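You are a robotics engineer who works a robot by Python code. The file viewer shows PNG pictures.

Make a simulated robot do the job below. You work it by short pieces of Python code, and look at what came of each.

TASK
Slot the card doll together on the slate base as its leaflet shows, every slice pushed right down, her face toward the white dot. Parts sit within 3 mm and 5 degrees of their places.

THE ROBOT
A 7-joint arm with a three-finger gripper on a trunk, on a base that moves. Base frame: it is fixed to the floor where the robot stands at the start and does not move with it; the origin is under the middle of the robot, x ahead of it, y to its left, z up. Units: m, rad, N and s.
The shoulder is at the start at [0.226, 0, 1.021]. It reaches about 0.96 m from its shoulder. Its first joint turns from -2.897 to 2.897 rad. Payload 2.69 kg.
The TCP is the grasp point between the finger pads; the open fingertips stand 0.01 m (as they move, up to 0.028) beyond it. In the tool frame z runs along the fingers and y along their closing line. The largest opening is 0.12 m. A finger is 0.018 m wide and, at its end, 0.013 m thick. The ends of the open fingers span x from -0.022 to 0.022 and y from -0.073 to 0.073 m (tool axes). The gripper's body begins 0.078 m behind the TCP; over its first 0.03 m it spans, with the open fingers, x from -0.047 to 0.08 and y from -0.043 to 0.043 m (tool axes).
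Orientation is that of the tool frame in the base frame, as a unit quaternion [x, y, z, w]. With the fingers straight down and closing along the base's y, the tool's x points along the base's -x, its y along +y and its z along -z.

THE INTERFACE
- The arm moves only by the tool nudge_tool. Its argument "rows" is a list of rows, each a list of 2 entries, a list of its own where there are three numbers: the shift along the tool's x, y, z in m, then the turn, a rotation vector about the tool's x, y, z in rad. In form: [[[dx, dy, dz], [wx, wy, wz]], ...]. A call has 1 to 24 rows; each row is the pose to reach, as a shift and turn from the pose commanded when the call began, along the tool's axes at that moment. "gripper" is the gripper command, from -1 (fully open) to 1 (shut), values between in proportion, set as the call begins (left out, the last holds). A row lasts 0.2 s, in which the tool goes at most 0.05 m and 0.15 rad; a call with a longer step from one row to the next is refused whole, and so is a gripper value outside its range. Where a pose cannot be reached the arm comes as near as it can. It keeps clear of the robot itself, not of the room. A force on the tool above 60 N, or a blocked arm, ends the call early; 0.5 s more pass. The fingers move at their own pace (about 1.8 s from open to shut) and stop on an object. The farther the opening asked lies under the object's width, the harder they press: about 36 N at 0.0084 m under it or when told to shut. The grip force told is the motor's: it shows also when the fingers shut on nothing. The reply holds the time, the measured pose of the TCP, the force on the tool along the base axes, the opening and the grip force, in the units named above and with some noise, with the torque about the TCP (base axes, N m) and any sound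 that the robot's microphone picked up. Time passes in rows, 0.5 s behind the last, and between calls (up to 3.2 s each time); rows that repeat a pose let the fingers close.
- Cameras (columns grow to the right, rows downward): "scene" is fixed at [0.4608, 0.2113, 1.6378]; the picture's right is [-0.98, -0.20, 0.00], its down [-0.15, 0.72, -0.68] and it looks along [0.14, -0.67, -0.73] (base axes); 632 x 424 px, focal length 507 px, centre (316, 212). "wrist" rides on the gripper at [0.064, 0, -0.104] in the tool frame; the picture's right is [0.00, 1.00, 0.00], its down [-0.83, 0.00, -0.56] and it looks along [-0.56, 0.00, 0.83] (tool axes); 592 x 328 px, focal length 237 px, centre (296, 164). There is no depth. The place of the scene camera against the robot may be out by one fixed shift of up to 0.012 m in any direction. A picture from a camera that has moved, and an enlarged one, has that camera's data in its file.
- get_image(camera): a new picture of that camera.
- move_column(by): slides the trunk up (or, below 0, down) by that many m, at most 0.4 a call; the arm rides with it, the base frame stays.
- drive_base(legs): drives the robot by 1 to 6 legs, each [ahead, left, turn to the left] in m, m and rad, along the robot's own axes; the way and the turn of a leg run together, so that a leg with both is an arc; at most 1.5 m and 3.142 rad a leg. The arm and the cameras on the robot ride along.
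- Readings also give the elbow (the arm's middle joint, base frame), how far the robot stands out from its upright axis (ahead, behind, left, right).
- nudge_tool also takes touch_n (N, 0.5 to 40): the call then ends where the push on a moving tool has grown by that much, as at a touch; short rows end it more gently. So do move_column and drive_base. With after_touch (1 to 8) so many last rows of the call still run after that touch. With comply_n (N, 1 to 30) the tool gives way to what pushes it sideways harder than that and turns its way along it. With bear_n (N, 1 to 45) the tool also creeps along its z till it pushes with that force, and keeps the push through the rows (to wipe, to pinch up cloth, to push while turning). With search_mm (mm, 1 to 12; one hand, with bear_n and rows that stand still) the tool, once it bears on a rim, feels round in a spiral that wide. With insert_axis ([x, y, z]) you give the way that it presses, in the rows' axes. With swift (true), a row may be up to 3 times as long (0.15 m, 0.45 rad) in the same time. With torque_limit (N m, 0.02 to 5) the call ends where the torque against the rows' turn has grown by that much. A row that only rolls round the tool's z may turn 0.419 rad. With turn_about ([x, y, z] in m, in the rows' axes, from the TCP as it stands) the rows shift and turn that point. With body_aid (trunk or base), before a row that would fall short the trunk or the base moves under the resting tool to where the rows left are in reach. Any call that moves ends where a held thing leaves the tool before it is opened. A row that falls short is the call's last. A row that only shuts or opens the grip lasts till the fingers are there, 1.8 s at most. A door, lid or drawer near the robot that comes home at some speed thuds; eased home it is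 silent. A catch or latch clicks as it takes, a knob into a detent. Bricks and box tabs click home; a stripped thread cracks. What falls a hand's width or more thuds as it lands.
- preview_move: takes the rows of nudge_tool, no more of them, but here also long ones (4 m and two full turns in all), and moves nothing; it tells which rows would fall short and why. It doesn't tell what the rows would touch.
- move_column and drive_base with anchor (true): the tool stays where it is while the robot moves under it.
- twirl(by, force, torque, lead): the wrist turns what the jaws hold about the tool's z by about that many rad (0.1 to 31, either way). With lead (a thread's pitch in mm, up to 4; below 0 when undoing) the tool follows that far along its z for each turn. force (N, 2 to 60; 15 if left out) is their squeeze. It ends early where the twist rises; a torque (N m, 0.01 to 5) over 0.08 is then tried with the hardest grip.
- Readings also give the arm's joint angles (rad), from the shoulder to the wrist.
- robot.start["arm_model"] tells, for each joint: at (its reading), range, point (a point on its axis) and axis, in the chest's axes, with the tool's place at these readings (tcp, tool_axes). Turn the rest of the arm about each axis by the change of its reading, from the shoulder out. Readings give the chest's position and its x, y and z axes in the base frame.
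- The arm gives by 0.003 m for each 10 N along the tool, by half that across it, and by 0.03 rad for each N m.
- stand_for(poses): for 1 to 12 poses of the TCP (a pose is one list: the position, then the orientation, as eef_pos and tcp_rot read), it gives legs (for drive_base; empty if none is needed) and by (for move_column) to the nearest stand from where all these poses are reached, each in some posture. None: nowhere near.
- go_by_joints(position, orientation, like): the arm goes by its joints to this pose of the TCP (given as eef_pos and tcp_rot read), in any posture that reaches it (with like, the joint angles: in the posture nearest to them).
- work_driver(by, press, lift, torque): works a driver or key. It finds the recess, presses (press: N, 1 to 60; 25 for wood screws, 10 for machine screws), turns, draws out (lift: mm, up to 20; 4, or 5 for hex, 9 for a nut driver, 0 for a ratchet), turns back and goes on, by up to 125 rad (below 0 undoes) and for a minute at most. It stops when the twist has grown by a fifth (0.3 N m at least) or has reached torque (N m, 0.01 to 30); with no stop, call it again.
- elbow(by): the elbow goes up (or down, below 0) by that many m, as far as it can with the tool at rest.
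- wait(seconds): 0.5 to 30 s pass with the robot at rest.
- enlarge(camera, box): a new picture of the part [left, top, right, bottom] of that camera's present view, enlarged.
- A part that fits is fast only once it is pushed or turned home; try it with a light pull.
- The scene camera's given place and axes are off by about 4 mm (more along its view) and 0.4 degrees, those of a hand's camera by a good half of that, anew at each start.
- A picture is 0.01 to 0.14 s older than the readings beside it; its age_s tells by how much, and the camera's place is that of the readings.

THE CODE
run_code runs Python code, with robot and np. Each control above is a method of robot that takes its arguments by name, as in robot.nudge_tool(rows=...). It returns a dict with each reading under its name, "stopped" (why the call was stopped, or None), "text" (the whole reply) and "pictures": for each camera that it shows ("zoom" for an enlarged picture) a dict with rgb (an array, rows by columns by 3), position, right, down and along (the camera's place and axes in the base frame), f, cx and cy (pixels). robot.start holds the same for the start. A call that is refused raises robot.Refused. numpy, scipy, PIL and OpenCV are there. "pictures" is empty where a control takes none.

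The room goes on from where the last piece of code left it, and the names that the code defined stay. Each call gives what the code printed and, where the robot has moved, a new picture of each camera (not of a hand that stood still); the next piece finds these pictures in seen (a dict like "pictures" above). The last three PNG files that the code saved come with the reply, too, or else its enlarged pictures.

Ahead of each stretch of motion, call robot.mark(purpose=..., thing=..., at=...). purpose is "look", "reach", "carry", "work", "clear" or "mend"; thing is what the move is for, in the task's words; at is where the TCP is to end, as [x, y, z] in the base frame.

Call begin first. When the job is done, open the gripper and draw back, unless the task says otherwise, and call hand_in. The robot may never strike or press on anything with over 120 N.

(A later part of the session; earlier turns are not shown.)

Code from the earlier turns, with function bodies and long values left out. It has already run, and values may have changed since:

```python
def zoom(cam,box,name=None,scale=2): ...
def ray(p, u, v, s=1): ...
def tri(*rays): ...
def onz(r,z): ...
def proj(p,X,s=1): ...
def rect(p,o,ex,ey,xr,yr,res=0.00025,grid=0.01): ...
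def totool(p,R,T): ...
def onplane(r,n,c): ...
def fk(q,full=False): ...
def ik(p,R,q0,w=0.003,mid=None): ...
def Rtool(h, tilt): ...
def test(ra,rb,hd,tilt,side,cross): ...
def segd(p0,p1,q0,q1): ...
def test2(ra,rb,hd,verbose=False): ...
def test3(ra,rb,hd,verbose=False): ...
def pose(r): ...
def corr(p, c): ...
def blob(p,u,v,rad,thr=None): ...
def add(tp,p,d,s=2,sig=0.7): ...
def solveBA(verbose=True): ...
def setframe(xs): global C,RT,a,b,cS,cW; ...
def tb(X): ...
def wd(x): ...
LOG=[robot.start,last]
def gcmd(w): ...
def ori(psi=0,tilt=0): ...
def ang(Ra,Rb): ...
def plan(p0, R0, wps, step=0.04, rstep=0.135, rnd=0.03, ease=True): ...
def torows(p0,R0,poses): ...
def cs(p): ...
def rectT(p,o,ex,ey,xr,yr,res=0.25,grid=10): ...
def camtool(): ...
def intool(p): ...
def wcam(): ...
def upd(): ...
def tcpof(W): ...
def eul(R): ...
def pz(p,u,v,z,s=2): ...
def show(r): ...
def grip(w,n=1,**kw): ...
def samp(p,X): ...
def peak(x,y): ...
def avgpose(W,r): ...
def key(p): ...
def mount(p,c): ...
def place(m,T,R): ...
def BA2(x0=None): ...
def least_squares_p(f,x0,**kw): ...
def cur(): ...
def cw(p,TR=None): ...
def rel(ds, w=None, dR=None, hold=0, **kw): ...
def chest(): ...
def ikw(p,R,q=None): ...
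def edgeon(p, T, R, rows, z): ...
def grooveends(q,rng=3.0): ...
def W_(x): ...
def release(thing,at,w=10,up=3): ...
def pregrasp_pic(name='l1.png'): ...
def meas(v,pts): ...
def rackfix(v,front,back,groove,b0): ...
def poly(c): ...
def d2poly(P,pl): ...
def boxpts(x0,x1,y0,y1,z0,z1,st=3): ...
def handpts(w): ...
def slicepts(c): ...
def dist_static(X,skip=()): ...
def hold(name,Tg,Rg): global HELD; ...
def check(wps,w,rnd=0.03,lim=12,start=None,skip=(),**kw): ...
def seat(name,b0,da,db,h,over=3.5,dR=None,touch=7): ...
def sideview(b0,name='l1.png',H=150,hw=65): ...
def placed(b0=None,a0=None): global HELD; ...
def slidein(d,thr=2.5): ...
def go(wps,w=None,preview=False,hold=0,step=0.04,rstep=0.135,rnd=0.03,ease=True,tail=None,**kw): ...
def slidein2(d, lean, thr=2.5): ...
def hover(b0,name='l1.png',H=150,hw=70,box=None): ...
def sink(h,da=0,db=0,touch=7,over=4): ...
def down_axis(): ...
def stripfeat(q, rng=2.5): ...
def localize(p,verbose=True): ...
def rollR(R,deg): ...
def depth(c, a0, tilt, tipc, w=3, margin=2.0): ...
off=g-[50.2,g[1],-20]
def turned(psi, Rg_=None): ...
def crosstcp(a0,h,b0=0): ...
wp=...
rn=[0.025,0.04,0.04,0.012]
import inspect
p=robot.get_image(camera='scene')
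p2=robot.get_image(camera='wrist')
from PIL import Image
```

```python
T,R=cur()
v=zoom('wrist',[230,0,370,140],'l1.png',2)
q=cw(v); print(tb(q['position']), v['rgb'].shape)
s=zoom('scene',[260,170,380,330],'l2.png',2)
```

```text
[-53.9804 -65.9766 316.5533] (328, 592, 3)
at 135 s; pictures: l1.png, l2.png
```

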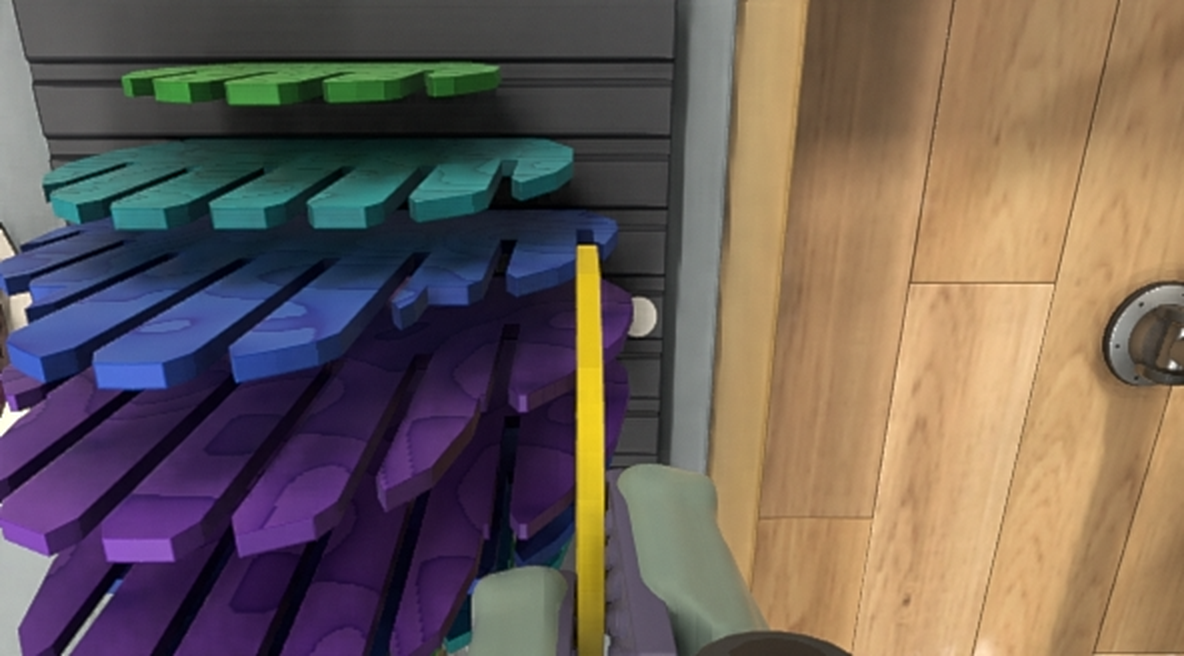

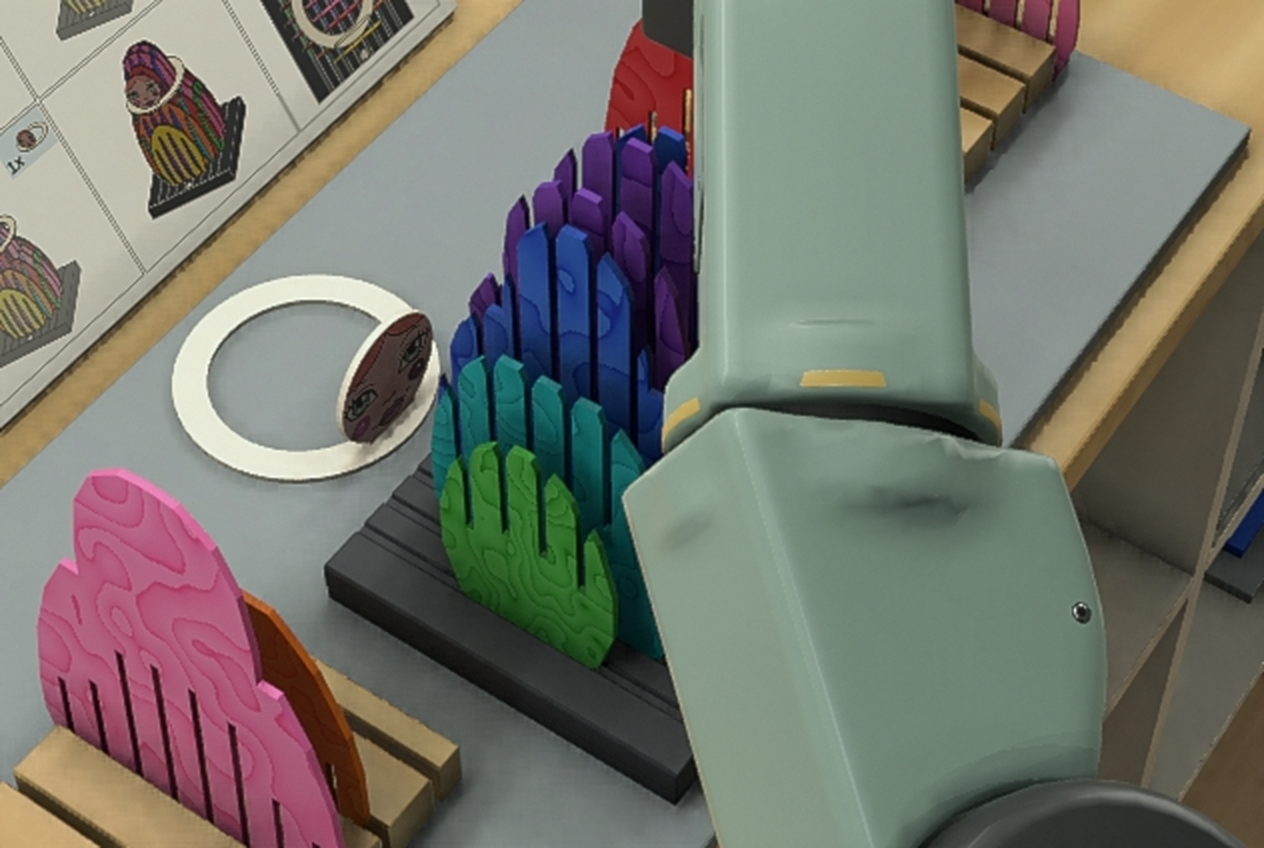

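```python
vl=zoom('wrist',[170,0,340,94]); Tl,Rl=localize(vl)
v2=zoom('wrist',[262,35,337,77],'l1.png',2)
q=cw(v2,(Tl,Rl)); print(tb(q['position']))
q0=cw(v2); print(tb(q0['position']))
for X in ([-56,-26,43],[-56,-25.5,72],[-56,-10,49.7],[-56,-11,92],[-56,10,49.7],[-56,-37.5,128],[-56,-37.5,151],[-56,-29.7,104]):
    print(X,proj(q,wd(X),2).round(1),proj(q0,wd(X),2).round(1))
```

```text
loc n 1 5 rms 0.26 tcp [-56.29   0.34 212.42] [-90.02   0.04   0.13] shift [-0.23  0.05  0.07]
[-54.2299 -65.9281 316.6171]
[-53.9804 -65.9766 316.5533]
[-56, -26, 43] [565.7 239.5] [569.7 240.6]
[-56, -25.5, 72] [568.5 324.7] [572.8 325.9]
[-56, -10, 49.7] [565.5 512.3] [569.3 513.4]
[-56, -11, 92] [569.9 653.9] [574.2 655.1]
[-56, 10, 49.7] [564.6 808.5] [568.1 809.6]
[-56, -37.5, 128] [577.4 260.8] [583.1 262.3]
[-56, -37.5, 151] [582.2 352.3] [588.5 354. ]
[-56, -29.7, 104] [572.8 346.9] [577.7 348.2]
at 135 s; pictures: l1.png
```

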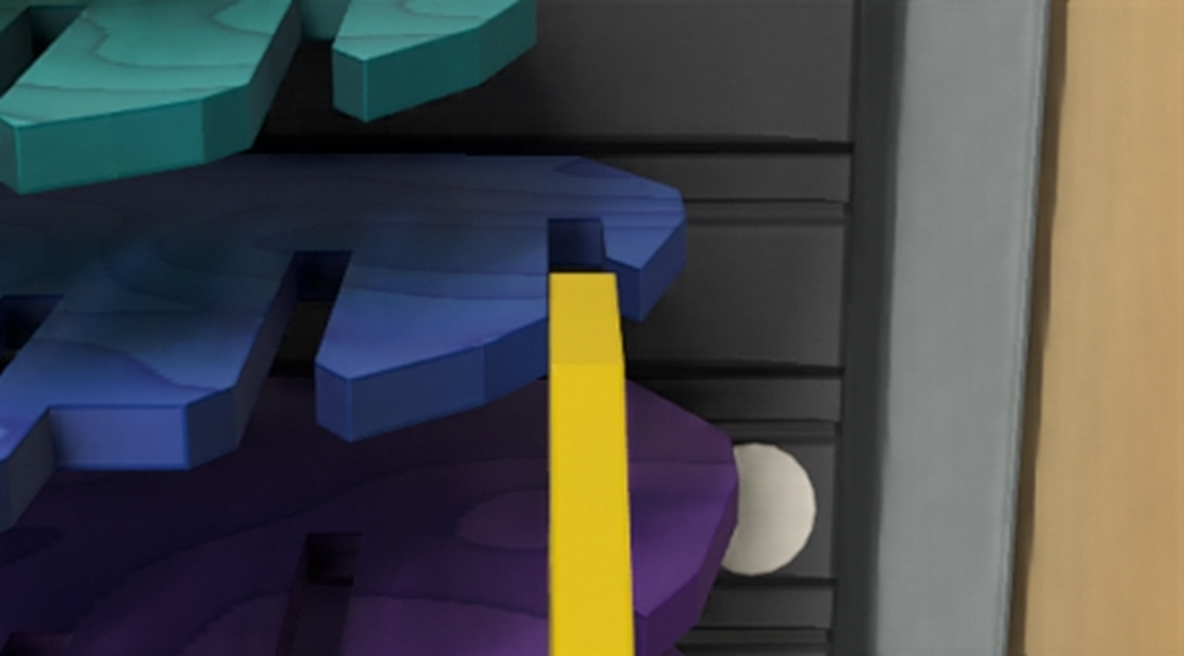

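```python
robot.mark(purpose='work',thing='yellow slice',at=W_([-56.3,0,147.5]))
zs=[5,14,24,34,44,50,53,56,59,62,65]
r=rel([[-0.3,-0.7,-z] for z in zs],touch_n=3)
v=zoom('wrist',[230,20,370,160],'l1.png',2)
```

```text
t 138.5 tcp [-56.9  -0.4 157.4] psi/-tilt/roll [-90.01   0.1    0.25] F [0.2 1.  0.8] M [-0.    0.03 -0.03] w 0.0033 33.6 q [-0.98  1.88  1.3   1.78  1.2   1.76  0.6 ] stop stopped in row 10: the force on the tool changed by as much as was asked; the commanded pose now lies on the row's line, as far along as the tool got
    ["stopped in row 10: the force on the tool changed by as much as was asked; the commanded pose now lies on the row's line, as far along as the tool got"]
at 138 s; pictures: scene, wrist, l1.png
```

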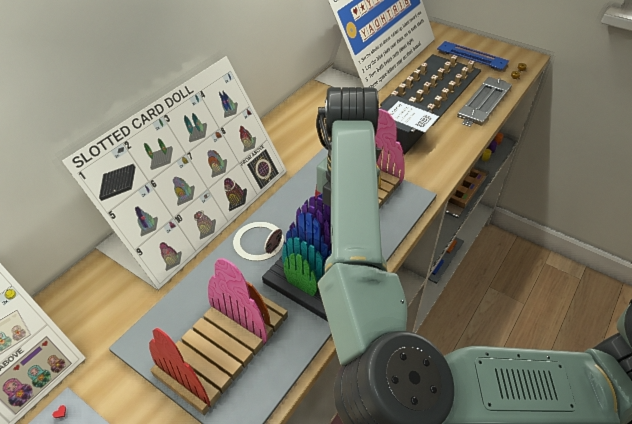

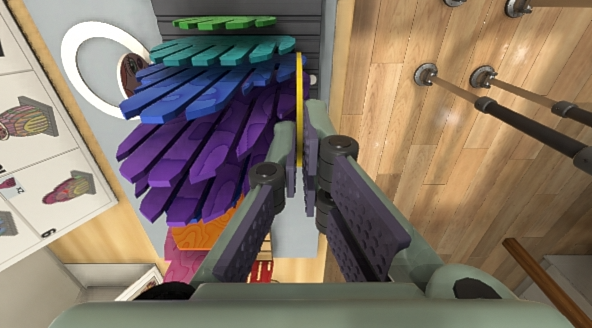

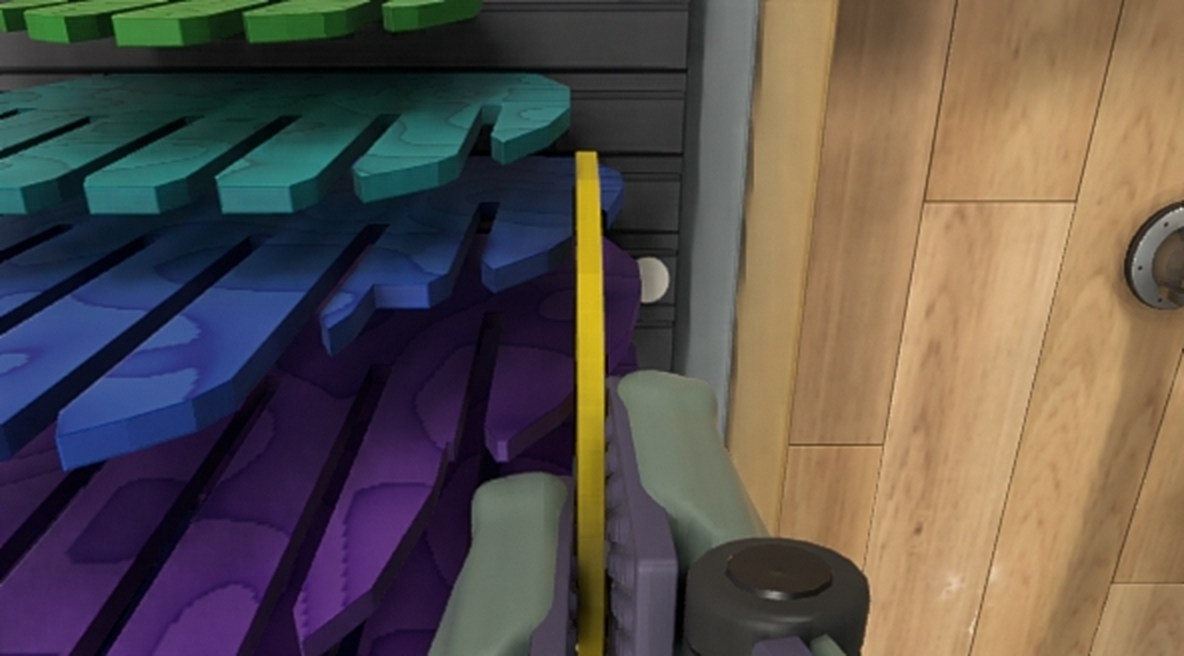

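```python
T,R=cur()
s=zoom('scene',[270,180,350,300],'l2.png',2)
v=zoom('wrist',[100,0,340,240],'l1.png',2)
print(LOG[-1]['text'])
```

```text
time_s: 138.5
eef_pos: [0.5382, -0.355, 0.9895]
tcp_rot: [-0.553, 0.833, -0.002, 0.001]
force: [0.6, 0.8, 0.8]
torque: [0.01, 0.03, -0.03]
gripper_width: 0.0033
grip_force: 33.6
joint angles: [-0.979, 1.883, 1.295, 1.785, 1.204, 1.759, 0.595]
elbow: [0.4361, -0.0201, 1.141]
joints allow a turn about the tool's z of: [2.443, -3.665]
trunk travel left (down, up): [-0.601, 0.012]
robot x, y, heading: [-0.0783, -0.0381, -0.492]
stands out: [0.743, 0.306, 0.333, 0.306]
chest position: [0.0326, -0.0992, 1.0241]
chest axes: [[0.8818, -0.4716, 0.0], [0.4716, 0.8818, 0.0], [0.0, 0.0, 1.0]]
stopped in row 10: the force on the tool changed by as much as was asked; the commanded pose now lies on the row's line, as far along as the tool got
at 138 s; pictures: l2.png, l1.png
```

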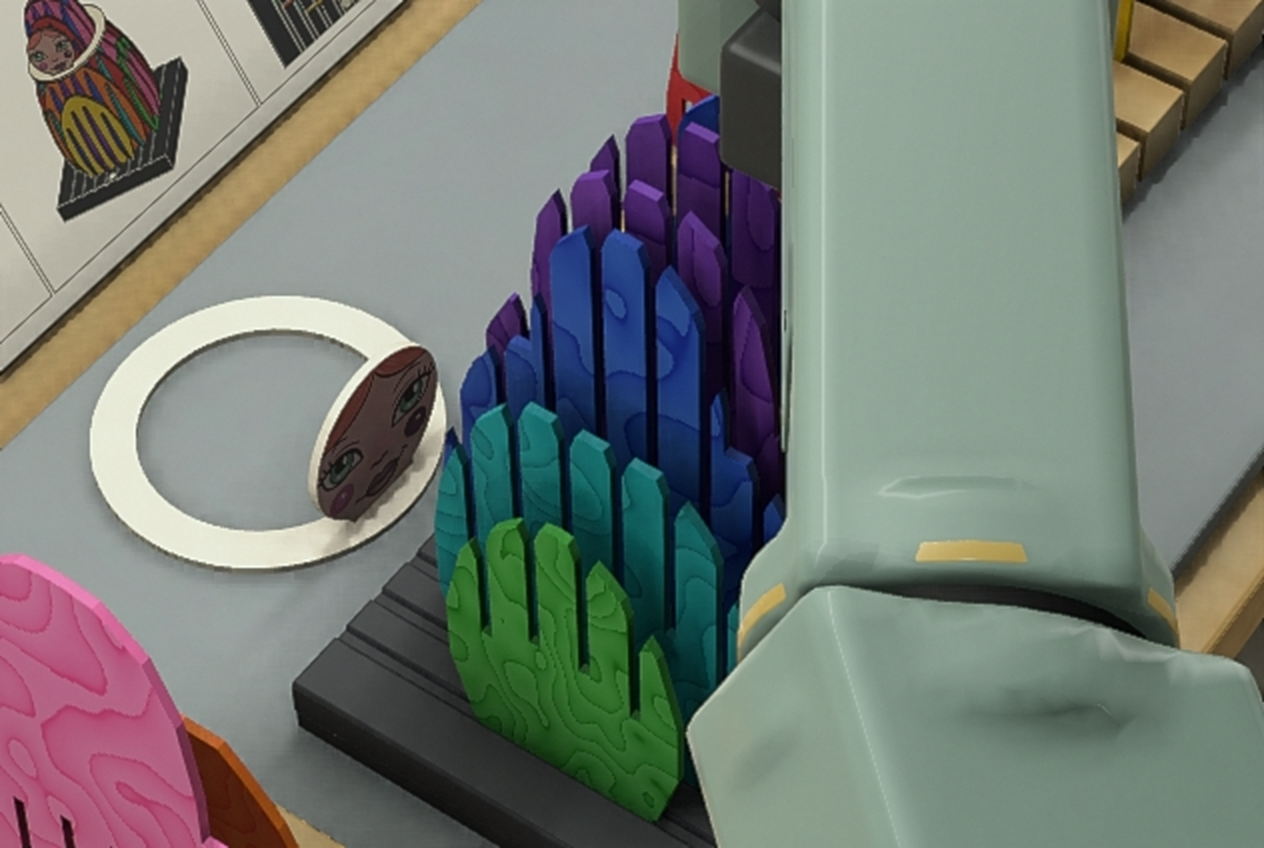

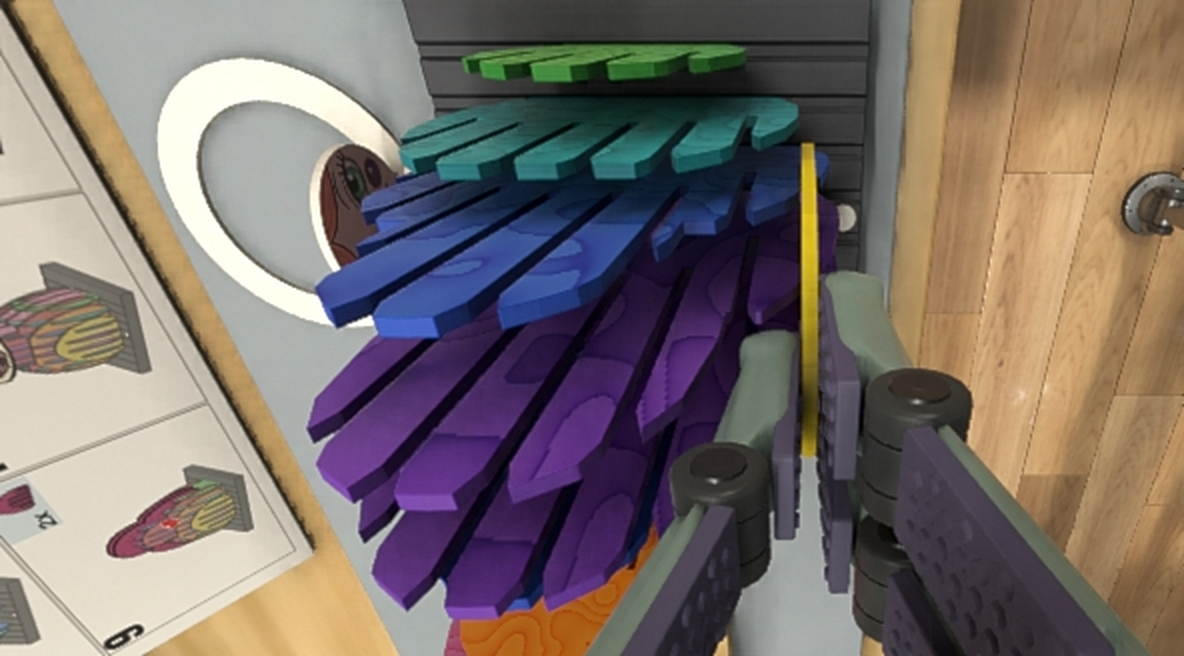

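```python
meas(v,[(428,503,187.6),(471,612,187.6),(406,328,178.3),(555,72,99.5),(540,171,119.5)])
```

```text
(428, 503) [ -0.43  -7.18 187.6 ]
(471, 612) [ -0.11  16.03 187.6 ]
(406, 328) [ -0.48 -30.6  178.3 ]
(555, 72) [ -1.54 -55.94  99.5 ]
(540, 171) [ -1.32 -39.65 119.5 ]
at 138 s; pictures: none, as the robot has not moved
```

```python
r=rel([[0.2,1.4,0.2],[0.2,1.4,-1.5],[0.2,1.2,-3.5],[0.2,0.2,-5.5],[0.2,-0.1,-7.5],[0.2,-0.1,-10]],touch_n=3)
T,R=cur(); v=zoom('wrist',[100,0,340,240],'l1.png',2)
```

```text
t 140.0 tcp [-57.3  -1.1 147.8] psi/-tilt/roll [-90.09   0.1    0.12] F [ 0.  -0.6  0.1] M [0.01 0.01 0.01] w 0.0033 33.3 q [-0.98  1.87  1.31  1.8   1.22  1.75  0.59] stop None
at 140 s; pictures: scene, wrist, l1.png
```

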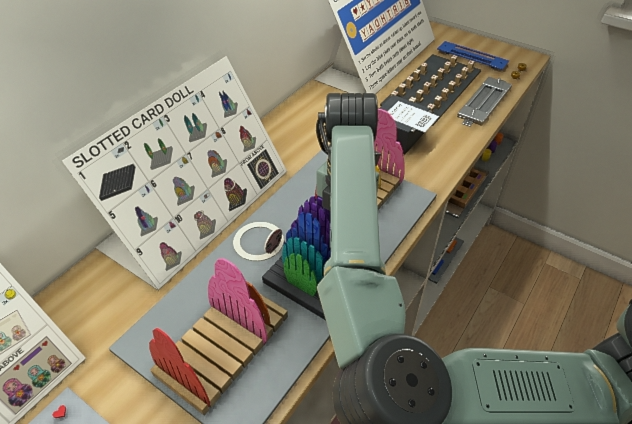

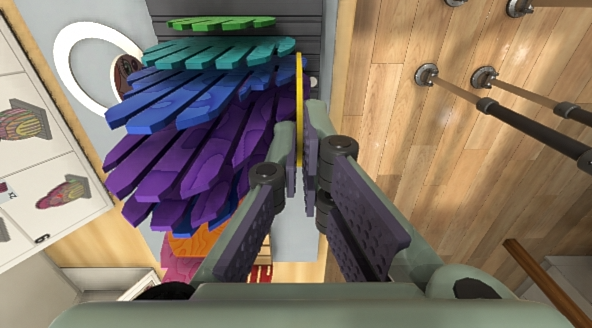

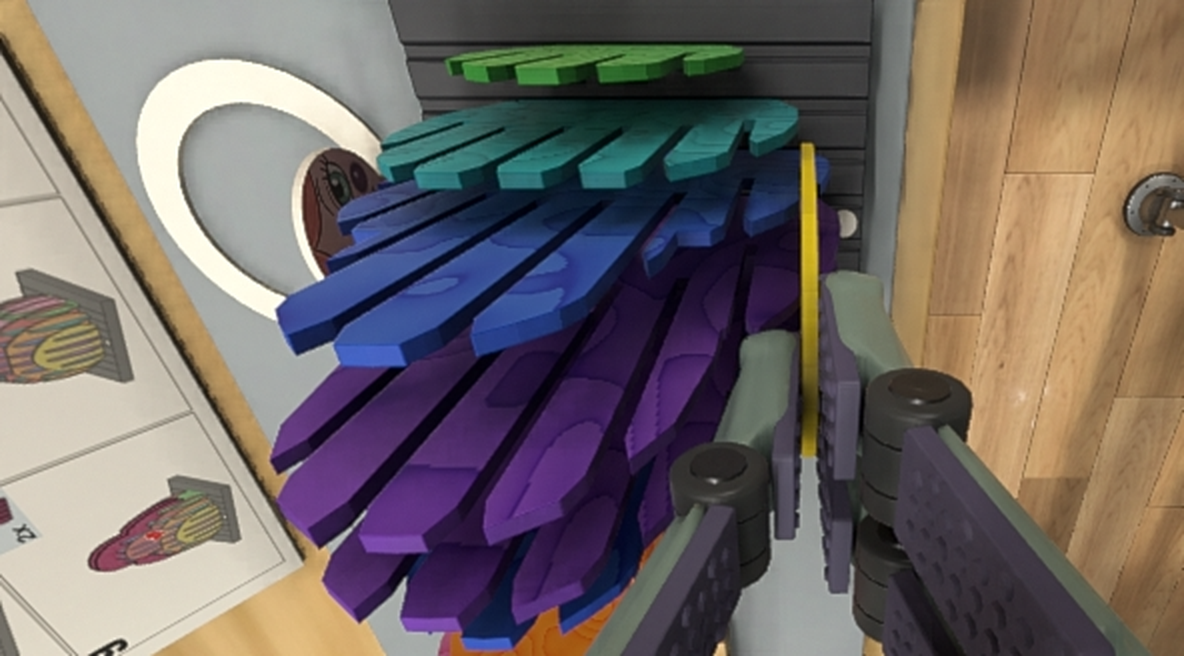

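```python
meas(v,[(393,541,187.6),(430,624,187.6),(370,356,178.3),(490,644,178.3)])
vl=zoom('wrist',[200,0,370,94],'l1.png',2); Tl,Rl=localize(vl)
```

```text
(393, 541) [ -1.15  -9.33 187.6 ]
(430, 624) [ -0.83   6.94 187.6 ]
(370, 356) [ -1.39 -31.84 178.3 ]
(490, 644) [ -1.66  22.8  178.3 ]
loc n 0 3 rms 0.33 tcp [-57.3   -0.55 147.99] [-90.09   0.11   0.12] shift [-0.02  0.54  0.19]
at 140 s; pictures: l1.png
```

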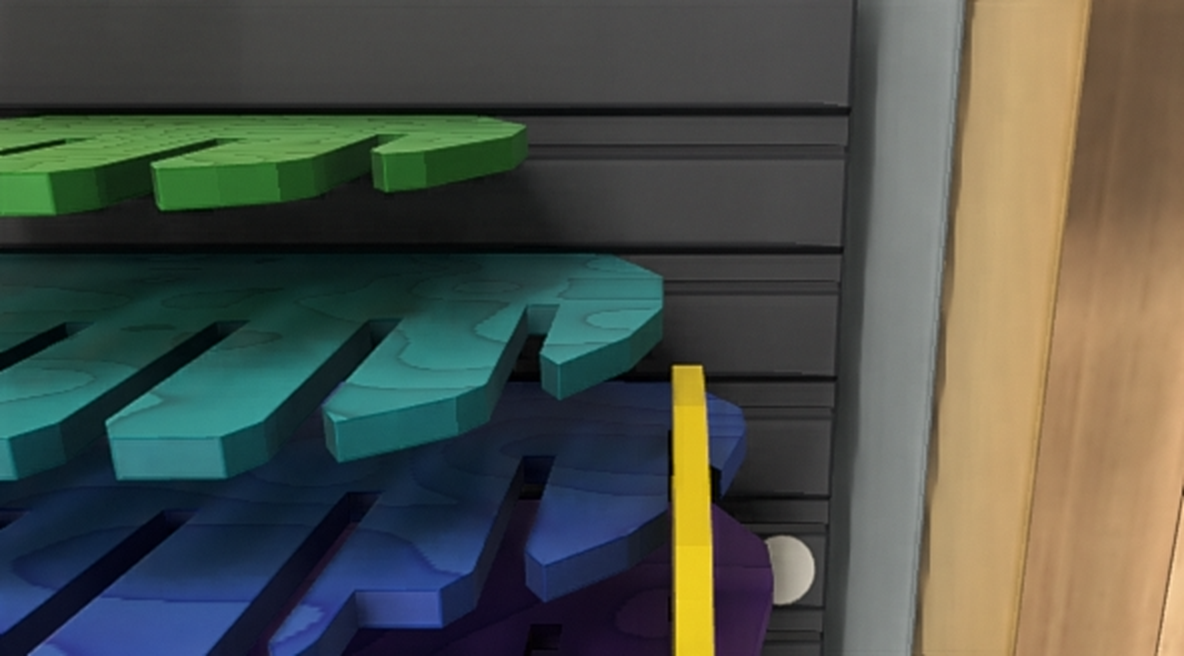

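```python
robot.mark(purpose='clear',thing='yellow slice',at=W_([-56.5,0,150]))
r=rel([[0,0,0],[0,0,0.5]],w=7.5)
T,R=cur(); v=zoom('wrist',[200,20,370,200],'l1.png',2)
print(r['text'])
```

```text
t 140.6 tcp [-57.3  -1.1 147.9] psi/-tilt/roll [-90.09   0.1    0.13] F [0.5 0.2 0.7] M [ 0.02 -0.01  0.  ] w 0.0079 0.0 q [-0.98  1.87  1.31  1.8   1.22  1.75  0.59] stop None
time_s: 140.6
eef_pos: [0.538, -0.3562, 0.9799]
tcp_rot: [-0.553, 0.833, -0.001, 0.001]
force: [0.5, 0.0, 0.7]
torque: [0.01, -0.02, 0.0]
gripper_width: 0.0079
grip_force: 0.0
joint angles: [-0.981, 1.871, 1.307, 1.798, 1.215, 1.749, 0.59]
elbow: [0.4375, -0.0154, 1.1437]
joints allow a turn about the tool's z of: [2.443, -3.665]
trunk travel left (down, up): [-0.601, 0.012]
robot x, y, heading: [-0.0783, -0.0381, -0.492]
stands out: [0.743, 0.306, 0.335, 0.306]
chest position: [0.0326, -0.0992, 1.0241]
chest axes: [[0.8818, -0.4717, 0.0], [0.4717, 0.8818, 0.0], [0.0, 0.0, 1.0]]
at 141 s; pictures: scene, wrist, l1.png
```

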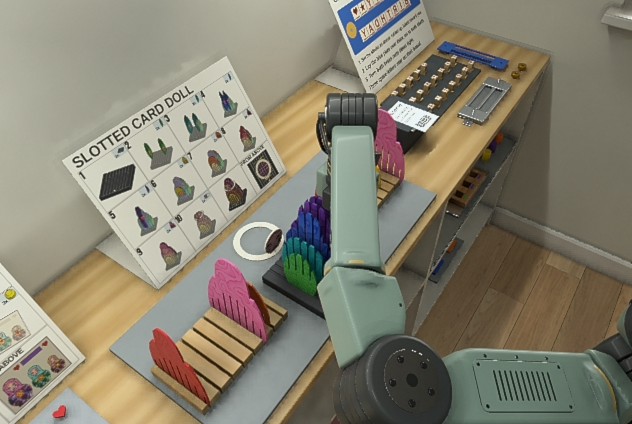

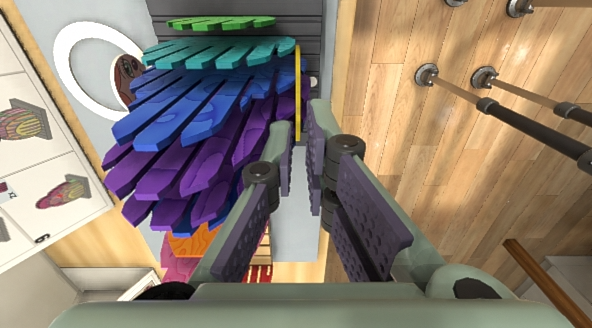

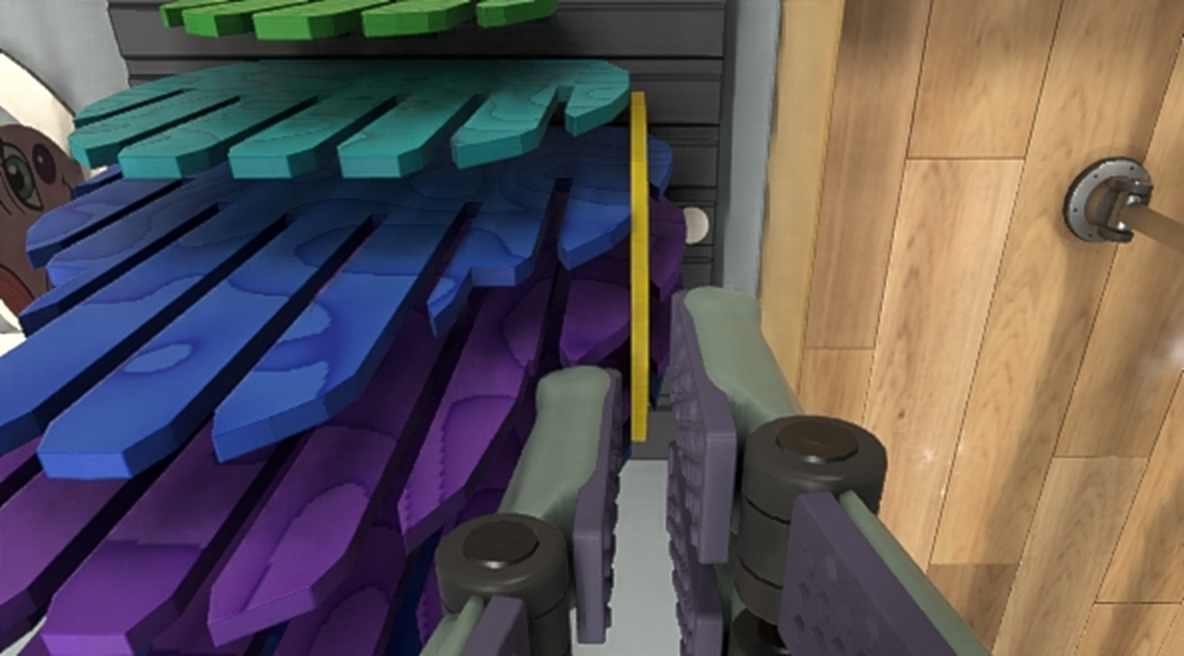

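```python
def silh(v,c,a0,TR=None,hs=(0,2,4,8)):
    q=cw(v,TR); P=slicepts(c)
    for h in hs:
        X=np.c_[0*P[:,0]+a0,P[:,0],P[:,2]+h]; uv=proj(q,wd(X),2)
        print(h,uv[uv[:,1].argmin()].round(1),X[uv[:,1].argmin()].round(0),uv[uv[:,1].argmax()].round(1),X[uv[:,1].argmax()].round(0))
Tl2=T+RT@np.array([0,0.55,0.15])/1000
silh(v,'yellow',-56.3,(Tl2,R))
meas(v,[(85,465,178.3),(100,645,187.6)])
```

```text
0 [636.6  91.5] [-56. -38.  24.] [637.2 439.9] [-56.  31.  71.]
2 [636.6  92.7] [-56. -38.  26.] [637.2 444. ] [-56.  31.  73.]
4 [636.7  94. ] [-56. -38.  28.] [637.3 448.1] [-56.  31.  75.]
8 [636.7  96.5] [-56. -38.  32.] [637.3 456.6] [-56.  31.  79.]
(85, 465) [ -1.36 -24.92 178.3 ]
(100, 645) [ -2.31  -9.67 187.6 ]
at 141 s; pictures: none, as the robot has not moved
```

```python
placed(a0=-56)
print(depth('yellow',56,0,(0,85)),depth('yellow',56,0,(0,85),w=7.5),depth('yellow',56,0,(0,88)),depth('yellow',56,0,(0,90)))
wp=[(wd([-62,-3,172]),ori(-90,0)),(wd([-62,-90,205]),ori(-65,0)),(wd([15,-215,205]),ori(-10,0)),(wd([50,-265,178]),ori(0,0)),(wd([50,-265,122]),ori(0,0))]
rn=[0.015,0.05,0.05,0.025]
check(wp,18,rn)
q=None
for p_,R_ in wp:
    res=ikw(p_,R_,q); print(res)
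```

```text
(np.float64(37.0), 'purple2', array([ 56. ,   0. , 108.5])) (np.float64(59.0), 'purple2', array([ 56. ,   0. , 108.5])) (np.float64(34.0), 'purple2', array([ 56. ,   0. , 111.5])) (np.float64(32.0), 'purple2', array([ 56. ,   0. , 113.5]))
  near ('hand', 'purple2') (-1.0, [-58.0, -2.0, 154.0])
  near ('hand', 'purple1') (-0.0, [-60.0, -2.0, 160.0])
(array([-0.98  ,  1.9144,  1.2814,  1.7721,  1.1686,  1.7677,  0.5963]), np.float64(9.144832129983897e-05), np.float64(0.23943322608814577))
(array([-0.7556,  1.9591,  1.2646,  1.6631,  1.1426,  1.8159,  0.0212]), np.float64(0.00010996519646147695), np.float64(0.19127146873461265))
(array([-0.2955,  1.9719,  1.452 ,  1.1586,  1.2399,  1.8298, -0.8478]), np.float64(0.00011749973139487727), np.float64(0.177369164120464))
(array([-0.0844,  1.9412,  1.5794,  0.8806,  1.2748,  1.7967, -0.92  ]), np.float64(0.00010653224209488814), np.float64(0.21042201609341138))
(array([-0.1357,  1.8654,  1.5861,  1.0021,  1.3127,  1.7152, -0.9744]), np.float64(7.443983254487103e-05), np.float64(0.291937930742608))
at 141 s; pictures: none, as the robot has not moved
```

```python
def clear(c,a0,psi,tilt,tipc,w,hs):
    R=RT.T@ori(psi,tilt); tcp=np.array([a0,tipc[0],tipc[1]])-23.5*R[:,2]; H=handpts(w)@R.T+tcp
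    out=[]
    for h in hs:
        d=dist_static(H+[0,0,h]); k=min(d,key=d.get); out.append((h,k,round(d[k],1)))
    return out
for a0 in(-56,56):
    for w_ in (3,7.5): print(a0,w_,clear('yellow',a0,-90,0,(0,85),w_,(36,39,42,46,50,56)))
check(wp,8,rn)
```

```text
-56 3 [(36, 'purple2', 1.8), (39, 'purple2', 3.4), (42, 'purple2', 3.5), (46, 'purple2', 3.7), (50, 'purple2', 3.9), (56, 'purple2', 4.2)]
-56 7.5 [(36, 'purple2', 0.2), (39, 'purple2', 1.1), (42, 'purple2', 1.3), (46, 'purple2', 1.4), (50, 'purple2', 1.6), (56, 'purple2', 1.9)]
56 3 [(36, 'purple2', 1.8), (39, 'purple2', 3.4), (42, 'purple2', 3.5), (46, 'purple2', 3.7), (50, 'purple2', 3.9), (56, 'purple2', 4.2)]
56 7.5 [(36, 'purple2', 0.2), (39, 'purple2', 1.1), (42, 'purple2', 1.3), (46, 'purple2', 1.4), (50, 'purple2', 1.6), (56, 'purple2', 1.9)]
  near ('hand', 'purple2') (3.6, [-58.0, -2.0, 154.0])
  near ('hand', 'purple1') (3.6, [-58.0, -2.0, 154.0])
at 141 s; pictures: none, as the robot has not moved
```

```python
robot.mark(purpose='reach',thing='yellow slice',at=W_([50,-265,88.5]))
r=go(wp,rnd=rn,tail=(3,1.5))
vp=pregrasp_pic('l1.png')
vw=zoom('wrist',[196,0,396,200],'l2.png',2)
```

```text
t 144.4 tcp [  50.8 -264.6  120.8] psi/-tilt/roll [ 0.2   0.14 -0.01] F [ 0.7 -0.5  0.2] M [-0.03 -0.01  0.01] w 0.0079 0.1 q [-0.14  1.9   1.65  1.    1.25  1.68 -0.97] stop None
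at 144 s; pictures: scene, wrist, l1.png, l2.png
```

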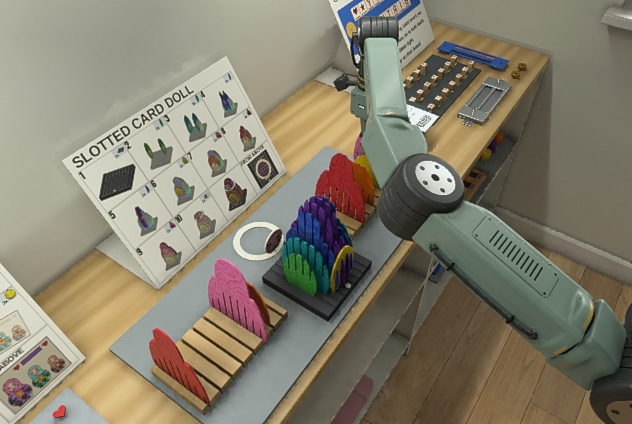

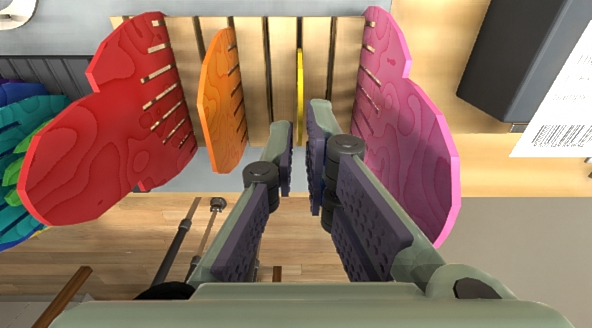

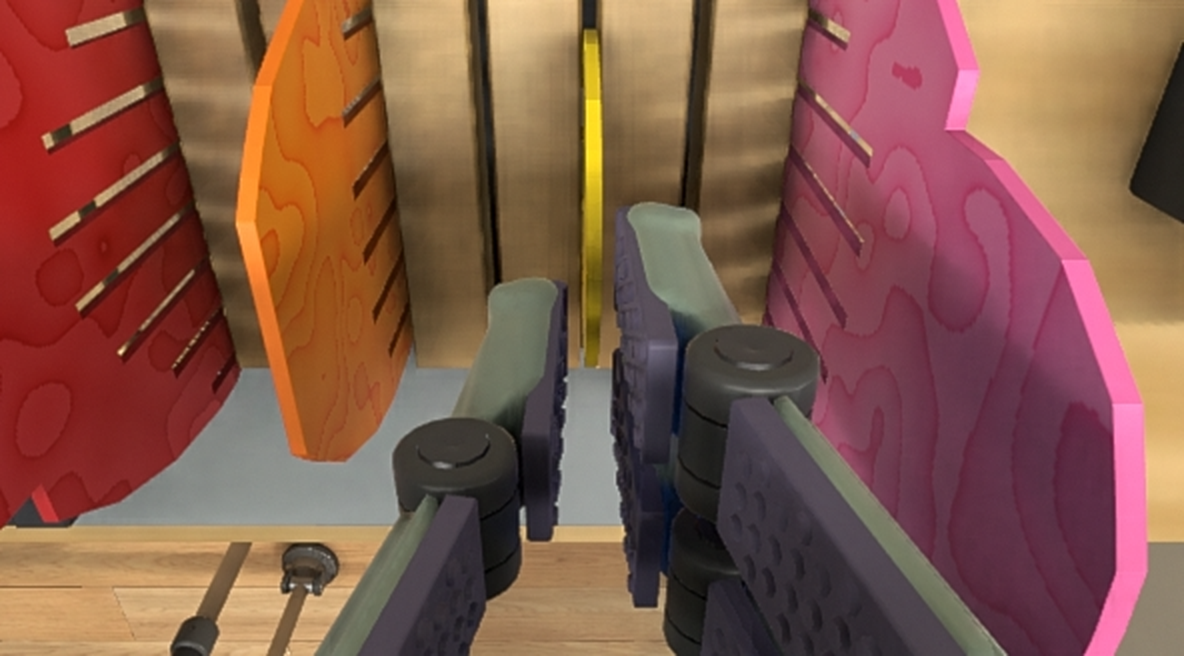

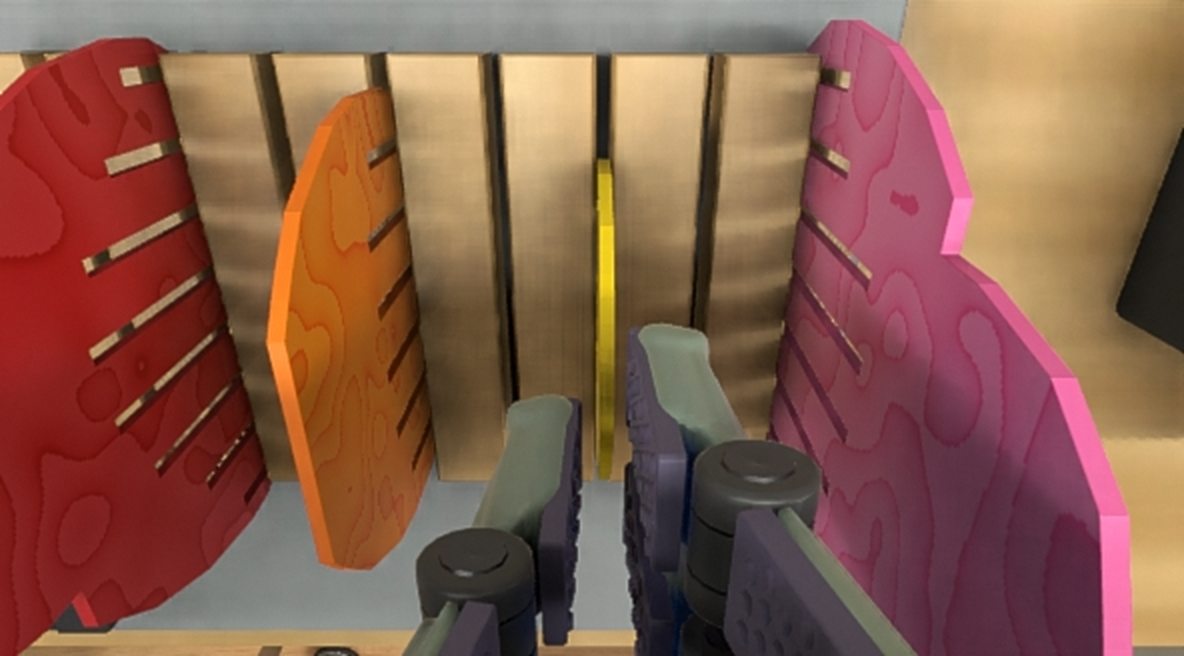

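```python
Tn,Rn=rackfix(vw,(480,481),(550,55),(604,100),-265)
q=cw(vw,(Tn,Rn))
print(pz(q,604,159,4).round(2),pz(q,606,228,27).round(2))
P=slicepts('yellow')
for da in(-1,0,1):
    X=np.c_[P[:,0]+50+da,0*P[:,0]-265,P[:,2]-20]; uv=proj(q,wd(X),2); print(da,uv[uv[:,1].argmin()].round(1),uv[uv[:,1].argmax()].round(1),X[uv[:,1].argmax()].round(0))
print(proj(q,wd([50,-265,79.5]),2))
```

```text
rackfix [ 1.11  0.51 -0.37] [  51.88 -264.1   120.45]
[  87.2  -265.18    4.  ] [  75.31 -265.45   27.  ]
-1 [603.3 162. ] [603.  483.6] [  18. -265.   51.]
0 [603.3 157.7] [603.  480.2] [  19. -265.   51.]
1 [603.4 153.4] [603.1 476.8] [  20. -265.   51.]
[606.5862 417.5529]
at 144 s; pictures: none, as the robot has not moved
```

```python
def slidein3(d,lean=0,w=16,thr=2.5):
    d=np.array(d,float); L=np.array([0,lean,0.])
    r=rel([list(L*min(1,2.5*s)+d*s) for s in (0.2,0.55,0.87,1.0)],w=w)
    if abs(np.array(r['force'])).max()<thr:
        r=rel([list(-L*0.6),list(-L)],w=0,hold=1) if abs(lean)>0.5 else grip(0)
    else: print('FORCE')
    return pregrasp_pic('l2.png')
vg=slidein3([-1.9,-0.9,-32])
vw=zoom('wrist',[196,0,396,200],'l1.png',2)
```

```text
t 145.6 tcp [  49.6 -265.3   89.1] psi/-tilt/roll [0.16 0.03 0.01] F [0.1 0.4 0.4] M [ 0.01 -0.01  0.02] w 0.0161 0.0 q [-0.16  1.86  1.67  1.06  1.27  1.63 -1.  ] stop None
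t 146.6 tcp [  49.5 -265.6   89. ] psi/-tilt/roll [0.15 0.02 0.01] F [ 0.7 -0.1  0.3] M [ 0.01 -0.02  0.02] w 0.0032 33.0 q [-0.16  1.86  1.67  1.06  1.27  1.63 -1.  ] stop None
    ['mean force: [-0.03, 0.11, -0.17]']
at 147 s; pictures: scene, wrist, l2.png, l1.png
```

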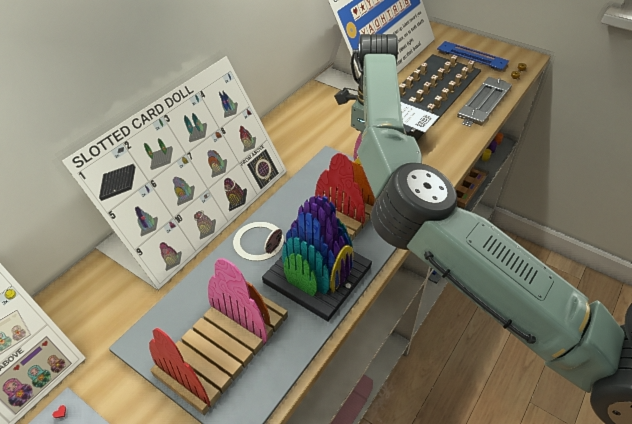

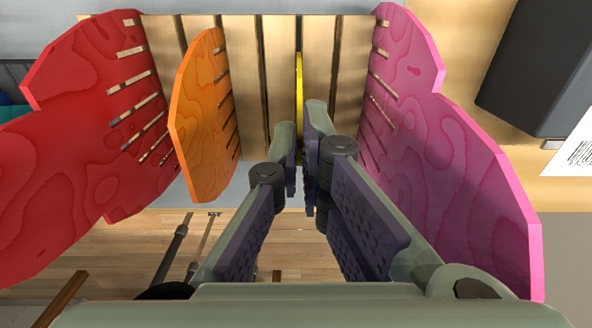

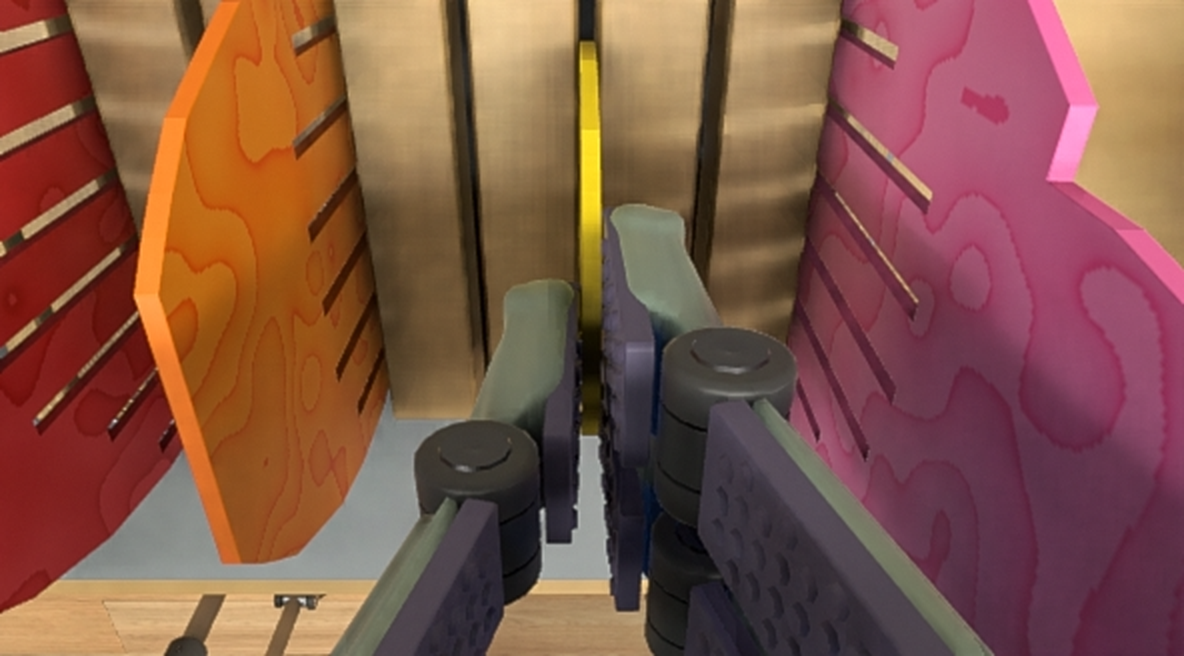

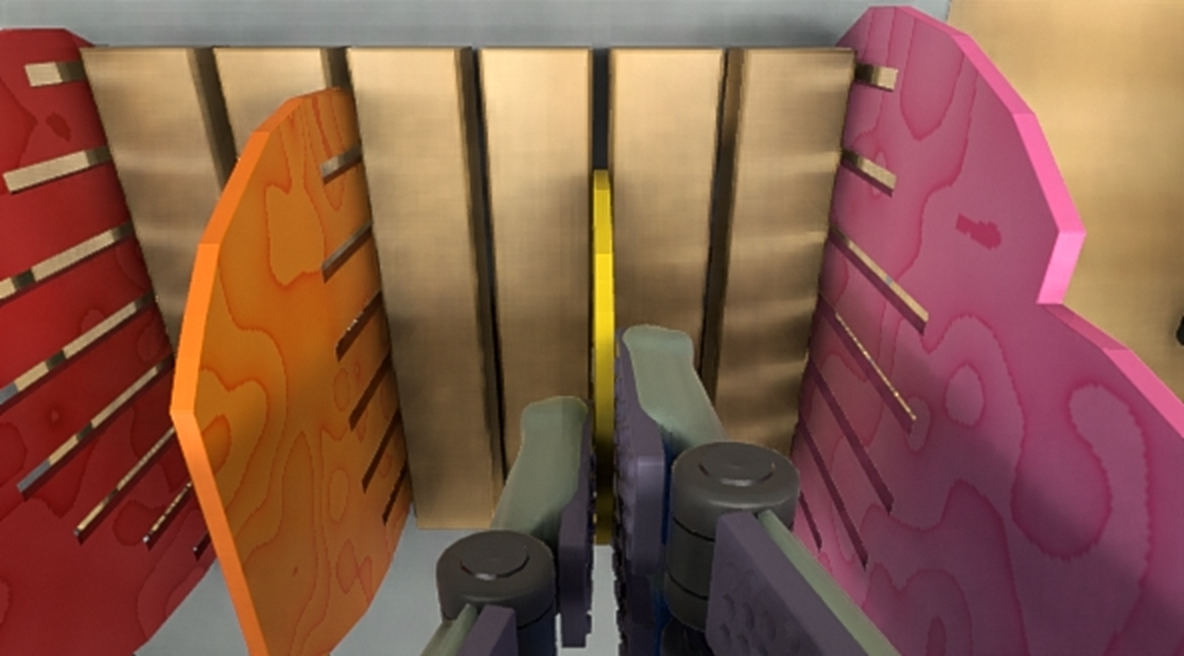

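```python
Tg,Rg=rackfix(vw,(450,528),(550,49),(601,100),-265)
q=cw(vw,(Tg,Rg)); print(pz(q,601,170,4).round(2),pz(q,603,253,27).round(2))
for da in(-1,0,1):
    X=np.c_[P[:,0]+50+da,0*P[:,0]-265,P[:,2]-20]; uv=proj(q,wd(X),2); print(da,uv[uv[:,1].argmin()].round(1),uv[uv[:,1].argmax()].round(1),X[uv[:,1].argmax()].round(0))
hold('yellow1',Tg,Rg); RG=Rg; off=tb(Tg)-np.array([50,-265,-20]); off[1]=0; print(off,eul(RG))
wp=[(wd(tb(cur()[0])+[0,0,48]),turned(0)),(wd([52,-248,232]),turned(0)),(wd([58,-170,288]),turned(-25)),(wd([66,-70,268]),turned(-80)),(crosstcp(58,132),turned(-90)),(crosstcp(56,104),turned(-90))]
rn=[0.02,0.04,0.04,0.04,0.014]
check(wp,3,rn)
q=None
for p_,R_ in wp:
    res=ikw(p_,R_,q); print(res)
```

```text
rackfix [-0.    0.34 -0.09] [  49.52 -265.22   88.87]
[  87.24 -265.13    4.  ] [  75.03 -265.38   27.  ]
-1 [600.4 173.6] [601.8 546.5] [  31. -265.   70.]
0 [600.4 168.7] [600.2 542.4] [  19. -265.   51.]
1 [600.5 163.8] [600.3 538.7] [  20. -265.   51.]
[ -0.482    0.     108.8721] [0.153  0.023  0.0104]
  near ('held', 'purple2') (4.0, [56.0, 0.0, 213.0])
  near ('held', 'purple1') (4.0, [56.0, 0.0, 213.0])
  near ('held', 'blue1') (8.0, [56.0, 0.0, 213.0])
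  near ('held', 'blue2') (8.0, [56.0, 0.0, 213.0])
(array([-0.1266,  1.8848,  1.5802,  0.9823,  1.3017,  1.7356, -0.968 ]), np.float64(8.194577387511808e-05), np.float64(0.2715333212856823))
(array([-0.0589,  2.0156,  1.5841,  0.7637,  1.2434,  1.878 , -0.8445]), np.float64(0.00014132720976979405), np.float64(0.12913621999589942))
(array([-0.1823,  2.0937,  1.5454,  0.7384,  1.2168,  1.965 , -0.2896]), np.float64(0.00018112556769123977), np.float64(0.04214574037960617))
(array([-0.4618,  2.0604,  1.4641,  0.9502,  1.2135,  1.9282,  0.7246]), np.float64(0.00015999813273677717), np.float64(0.07892708465130438))
(array([-0.6693,  2.0193,  1.422 ,  1.127 ,  1.2123,  1.8825,  0.9306]), np.float64(0.00013872393629138524), np.float64(0.12462498708208769))
(array([-0.7018,  1.9801,  1.4255,  1.2074,  1.2274,  1.8396,  0.8967]), np.float64(0.00012085561265058946), np.float64(0.16754880252701887))
at 147 s; pictures: none, as the robot has not moved
```

```python
go(wp,rnd=rn,tail=(4,2.5,1.8),preview=True)
```

```text
21 every row is in reach
at 147 s; pictures: scene, wrist
```

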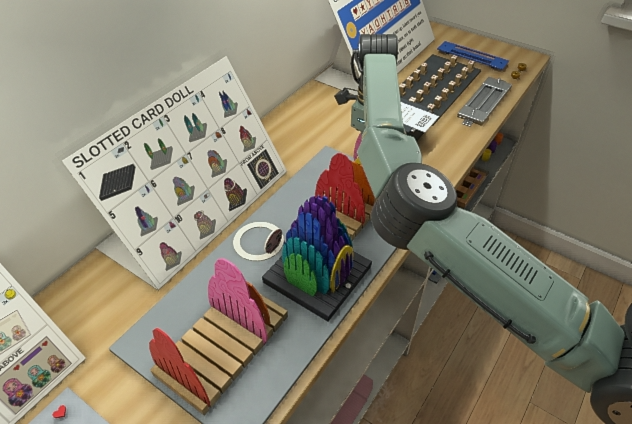

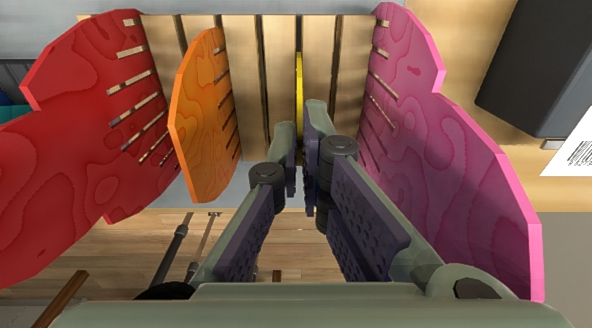

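```python
robot.mark(purpose='carry',thing='yellow slice',at=W_([56,0,148]))
r=go(wp,rnd=rn,tail=(4,2.5,1.8))
T,R=cur()
vl=zoom('wrist',[255,0,425,94]); Tl,Rl=localize(vl)
v2=zoom('wrist',[262,35,337,77],'l1.png',2)
q=cw(v2,(Tl,Rl)); print(tb(q['position']))
for X in ([56,-25.5,41],[56,-25.5,72],[56,-9.5,49.7],[56,-37.5,128],[56,-37.5,151]):
    print(X,proj(q,wd(X),2).round(1))
s=zoom('scene',[260,170,380,330],'l2.png',2)
```

```text
t 151.3 tcp [ 57.2  -0.1 214.1] psi/-tilt/roll [-90.04   0.38  -0.19] F [ 0.2  1.  -0.4] M [-0.04  0.02 -0.02] w 0.0032 33.8 q [-0.69  1.95  1.38  1.2   1.28  1.88  0.89] stop None
loc n 5 7 rms 0.18 tcp [ 57.45  -0.16 214.4 ] [-90.05   0.38  -0.18] shift [ 0.21 -0.09  0.28]
[ 60.0471 -67.0495 318.1905]
[56, -25.5, 41] [576.8 229.9]
[56, -25.5, 72] [583.8 313.1]
[56, -9.5, 49.7] [577.5 506.3]
[56, -37.5, 128] [603.7 254.2]
[56, -37.5, 151] [614.7 347.6]
at 151 s; pictures: scene, wrist, l1.png, l2.png
```

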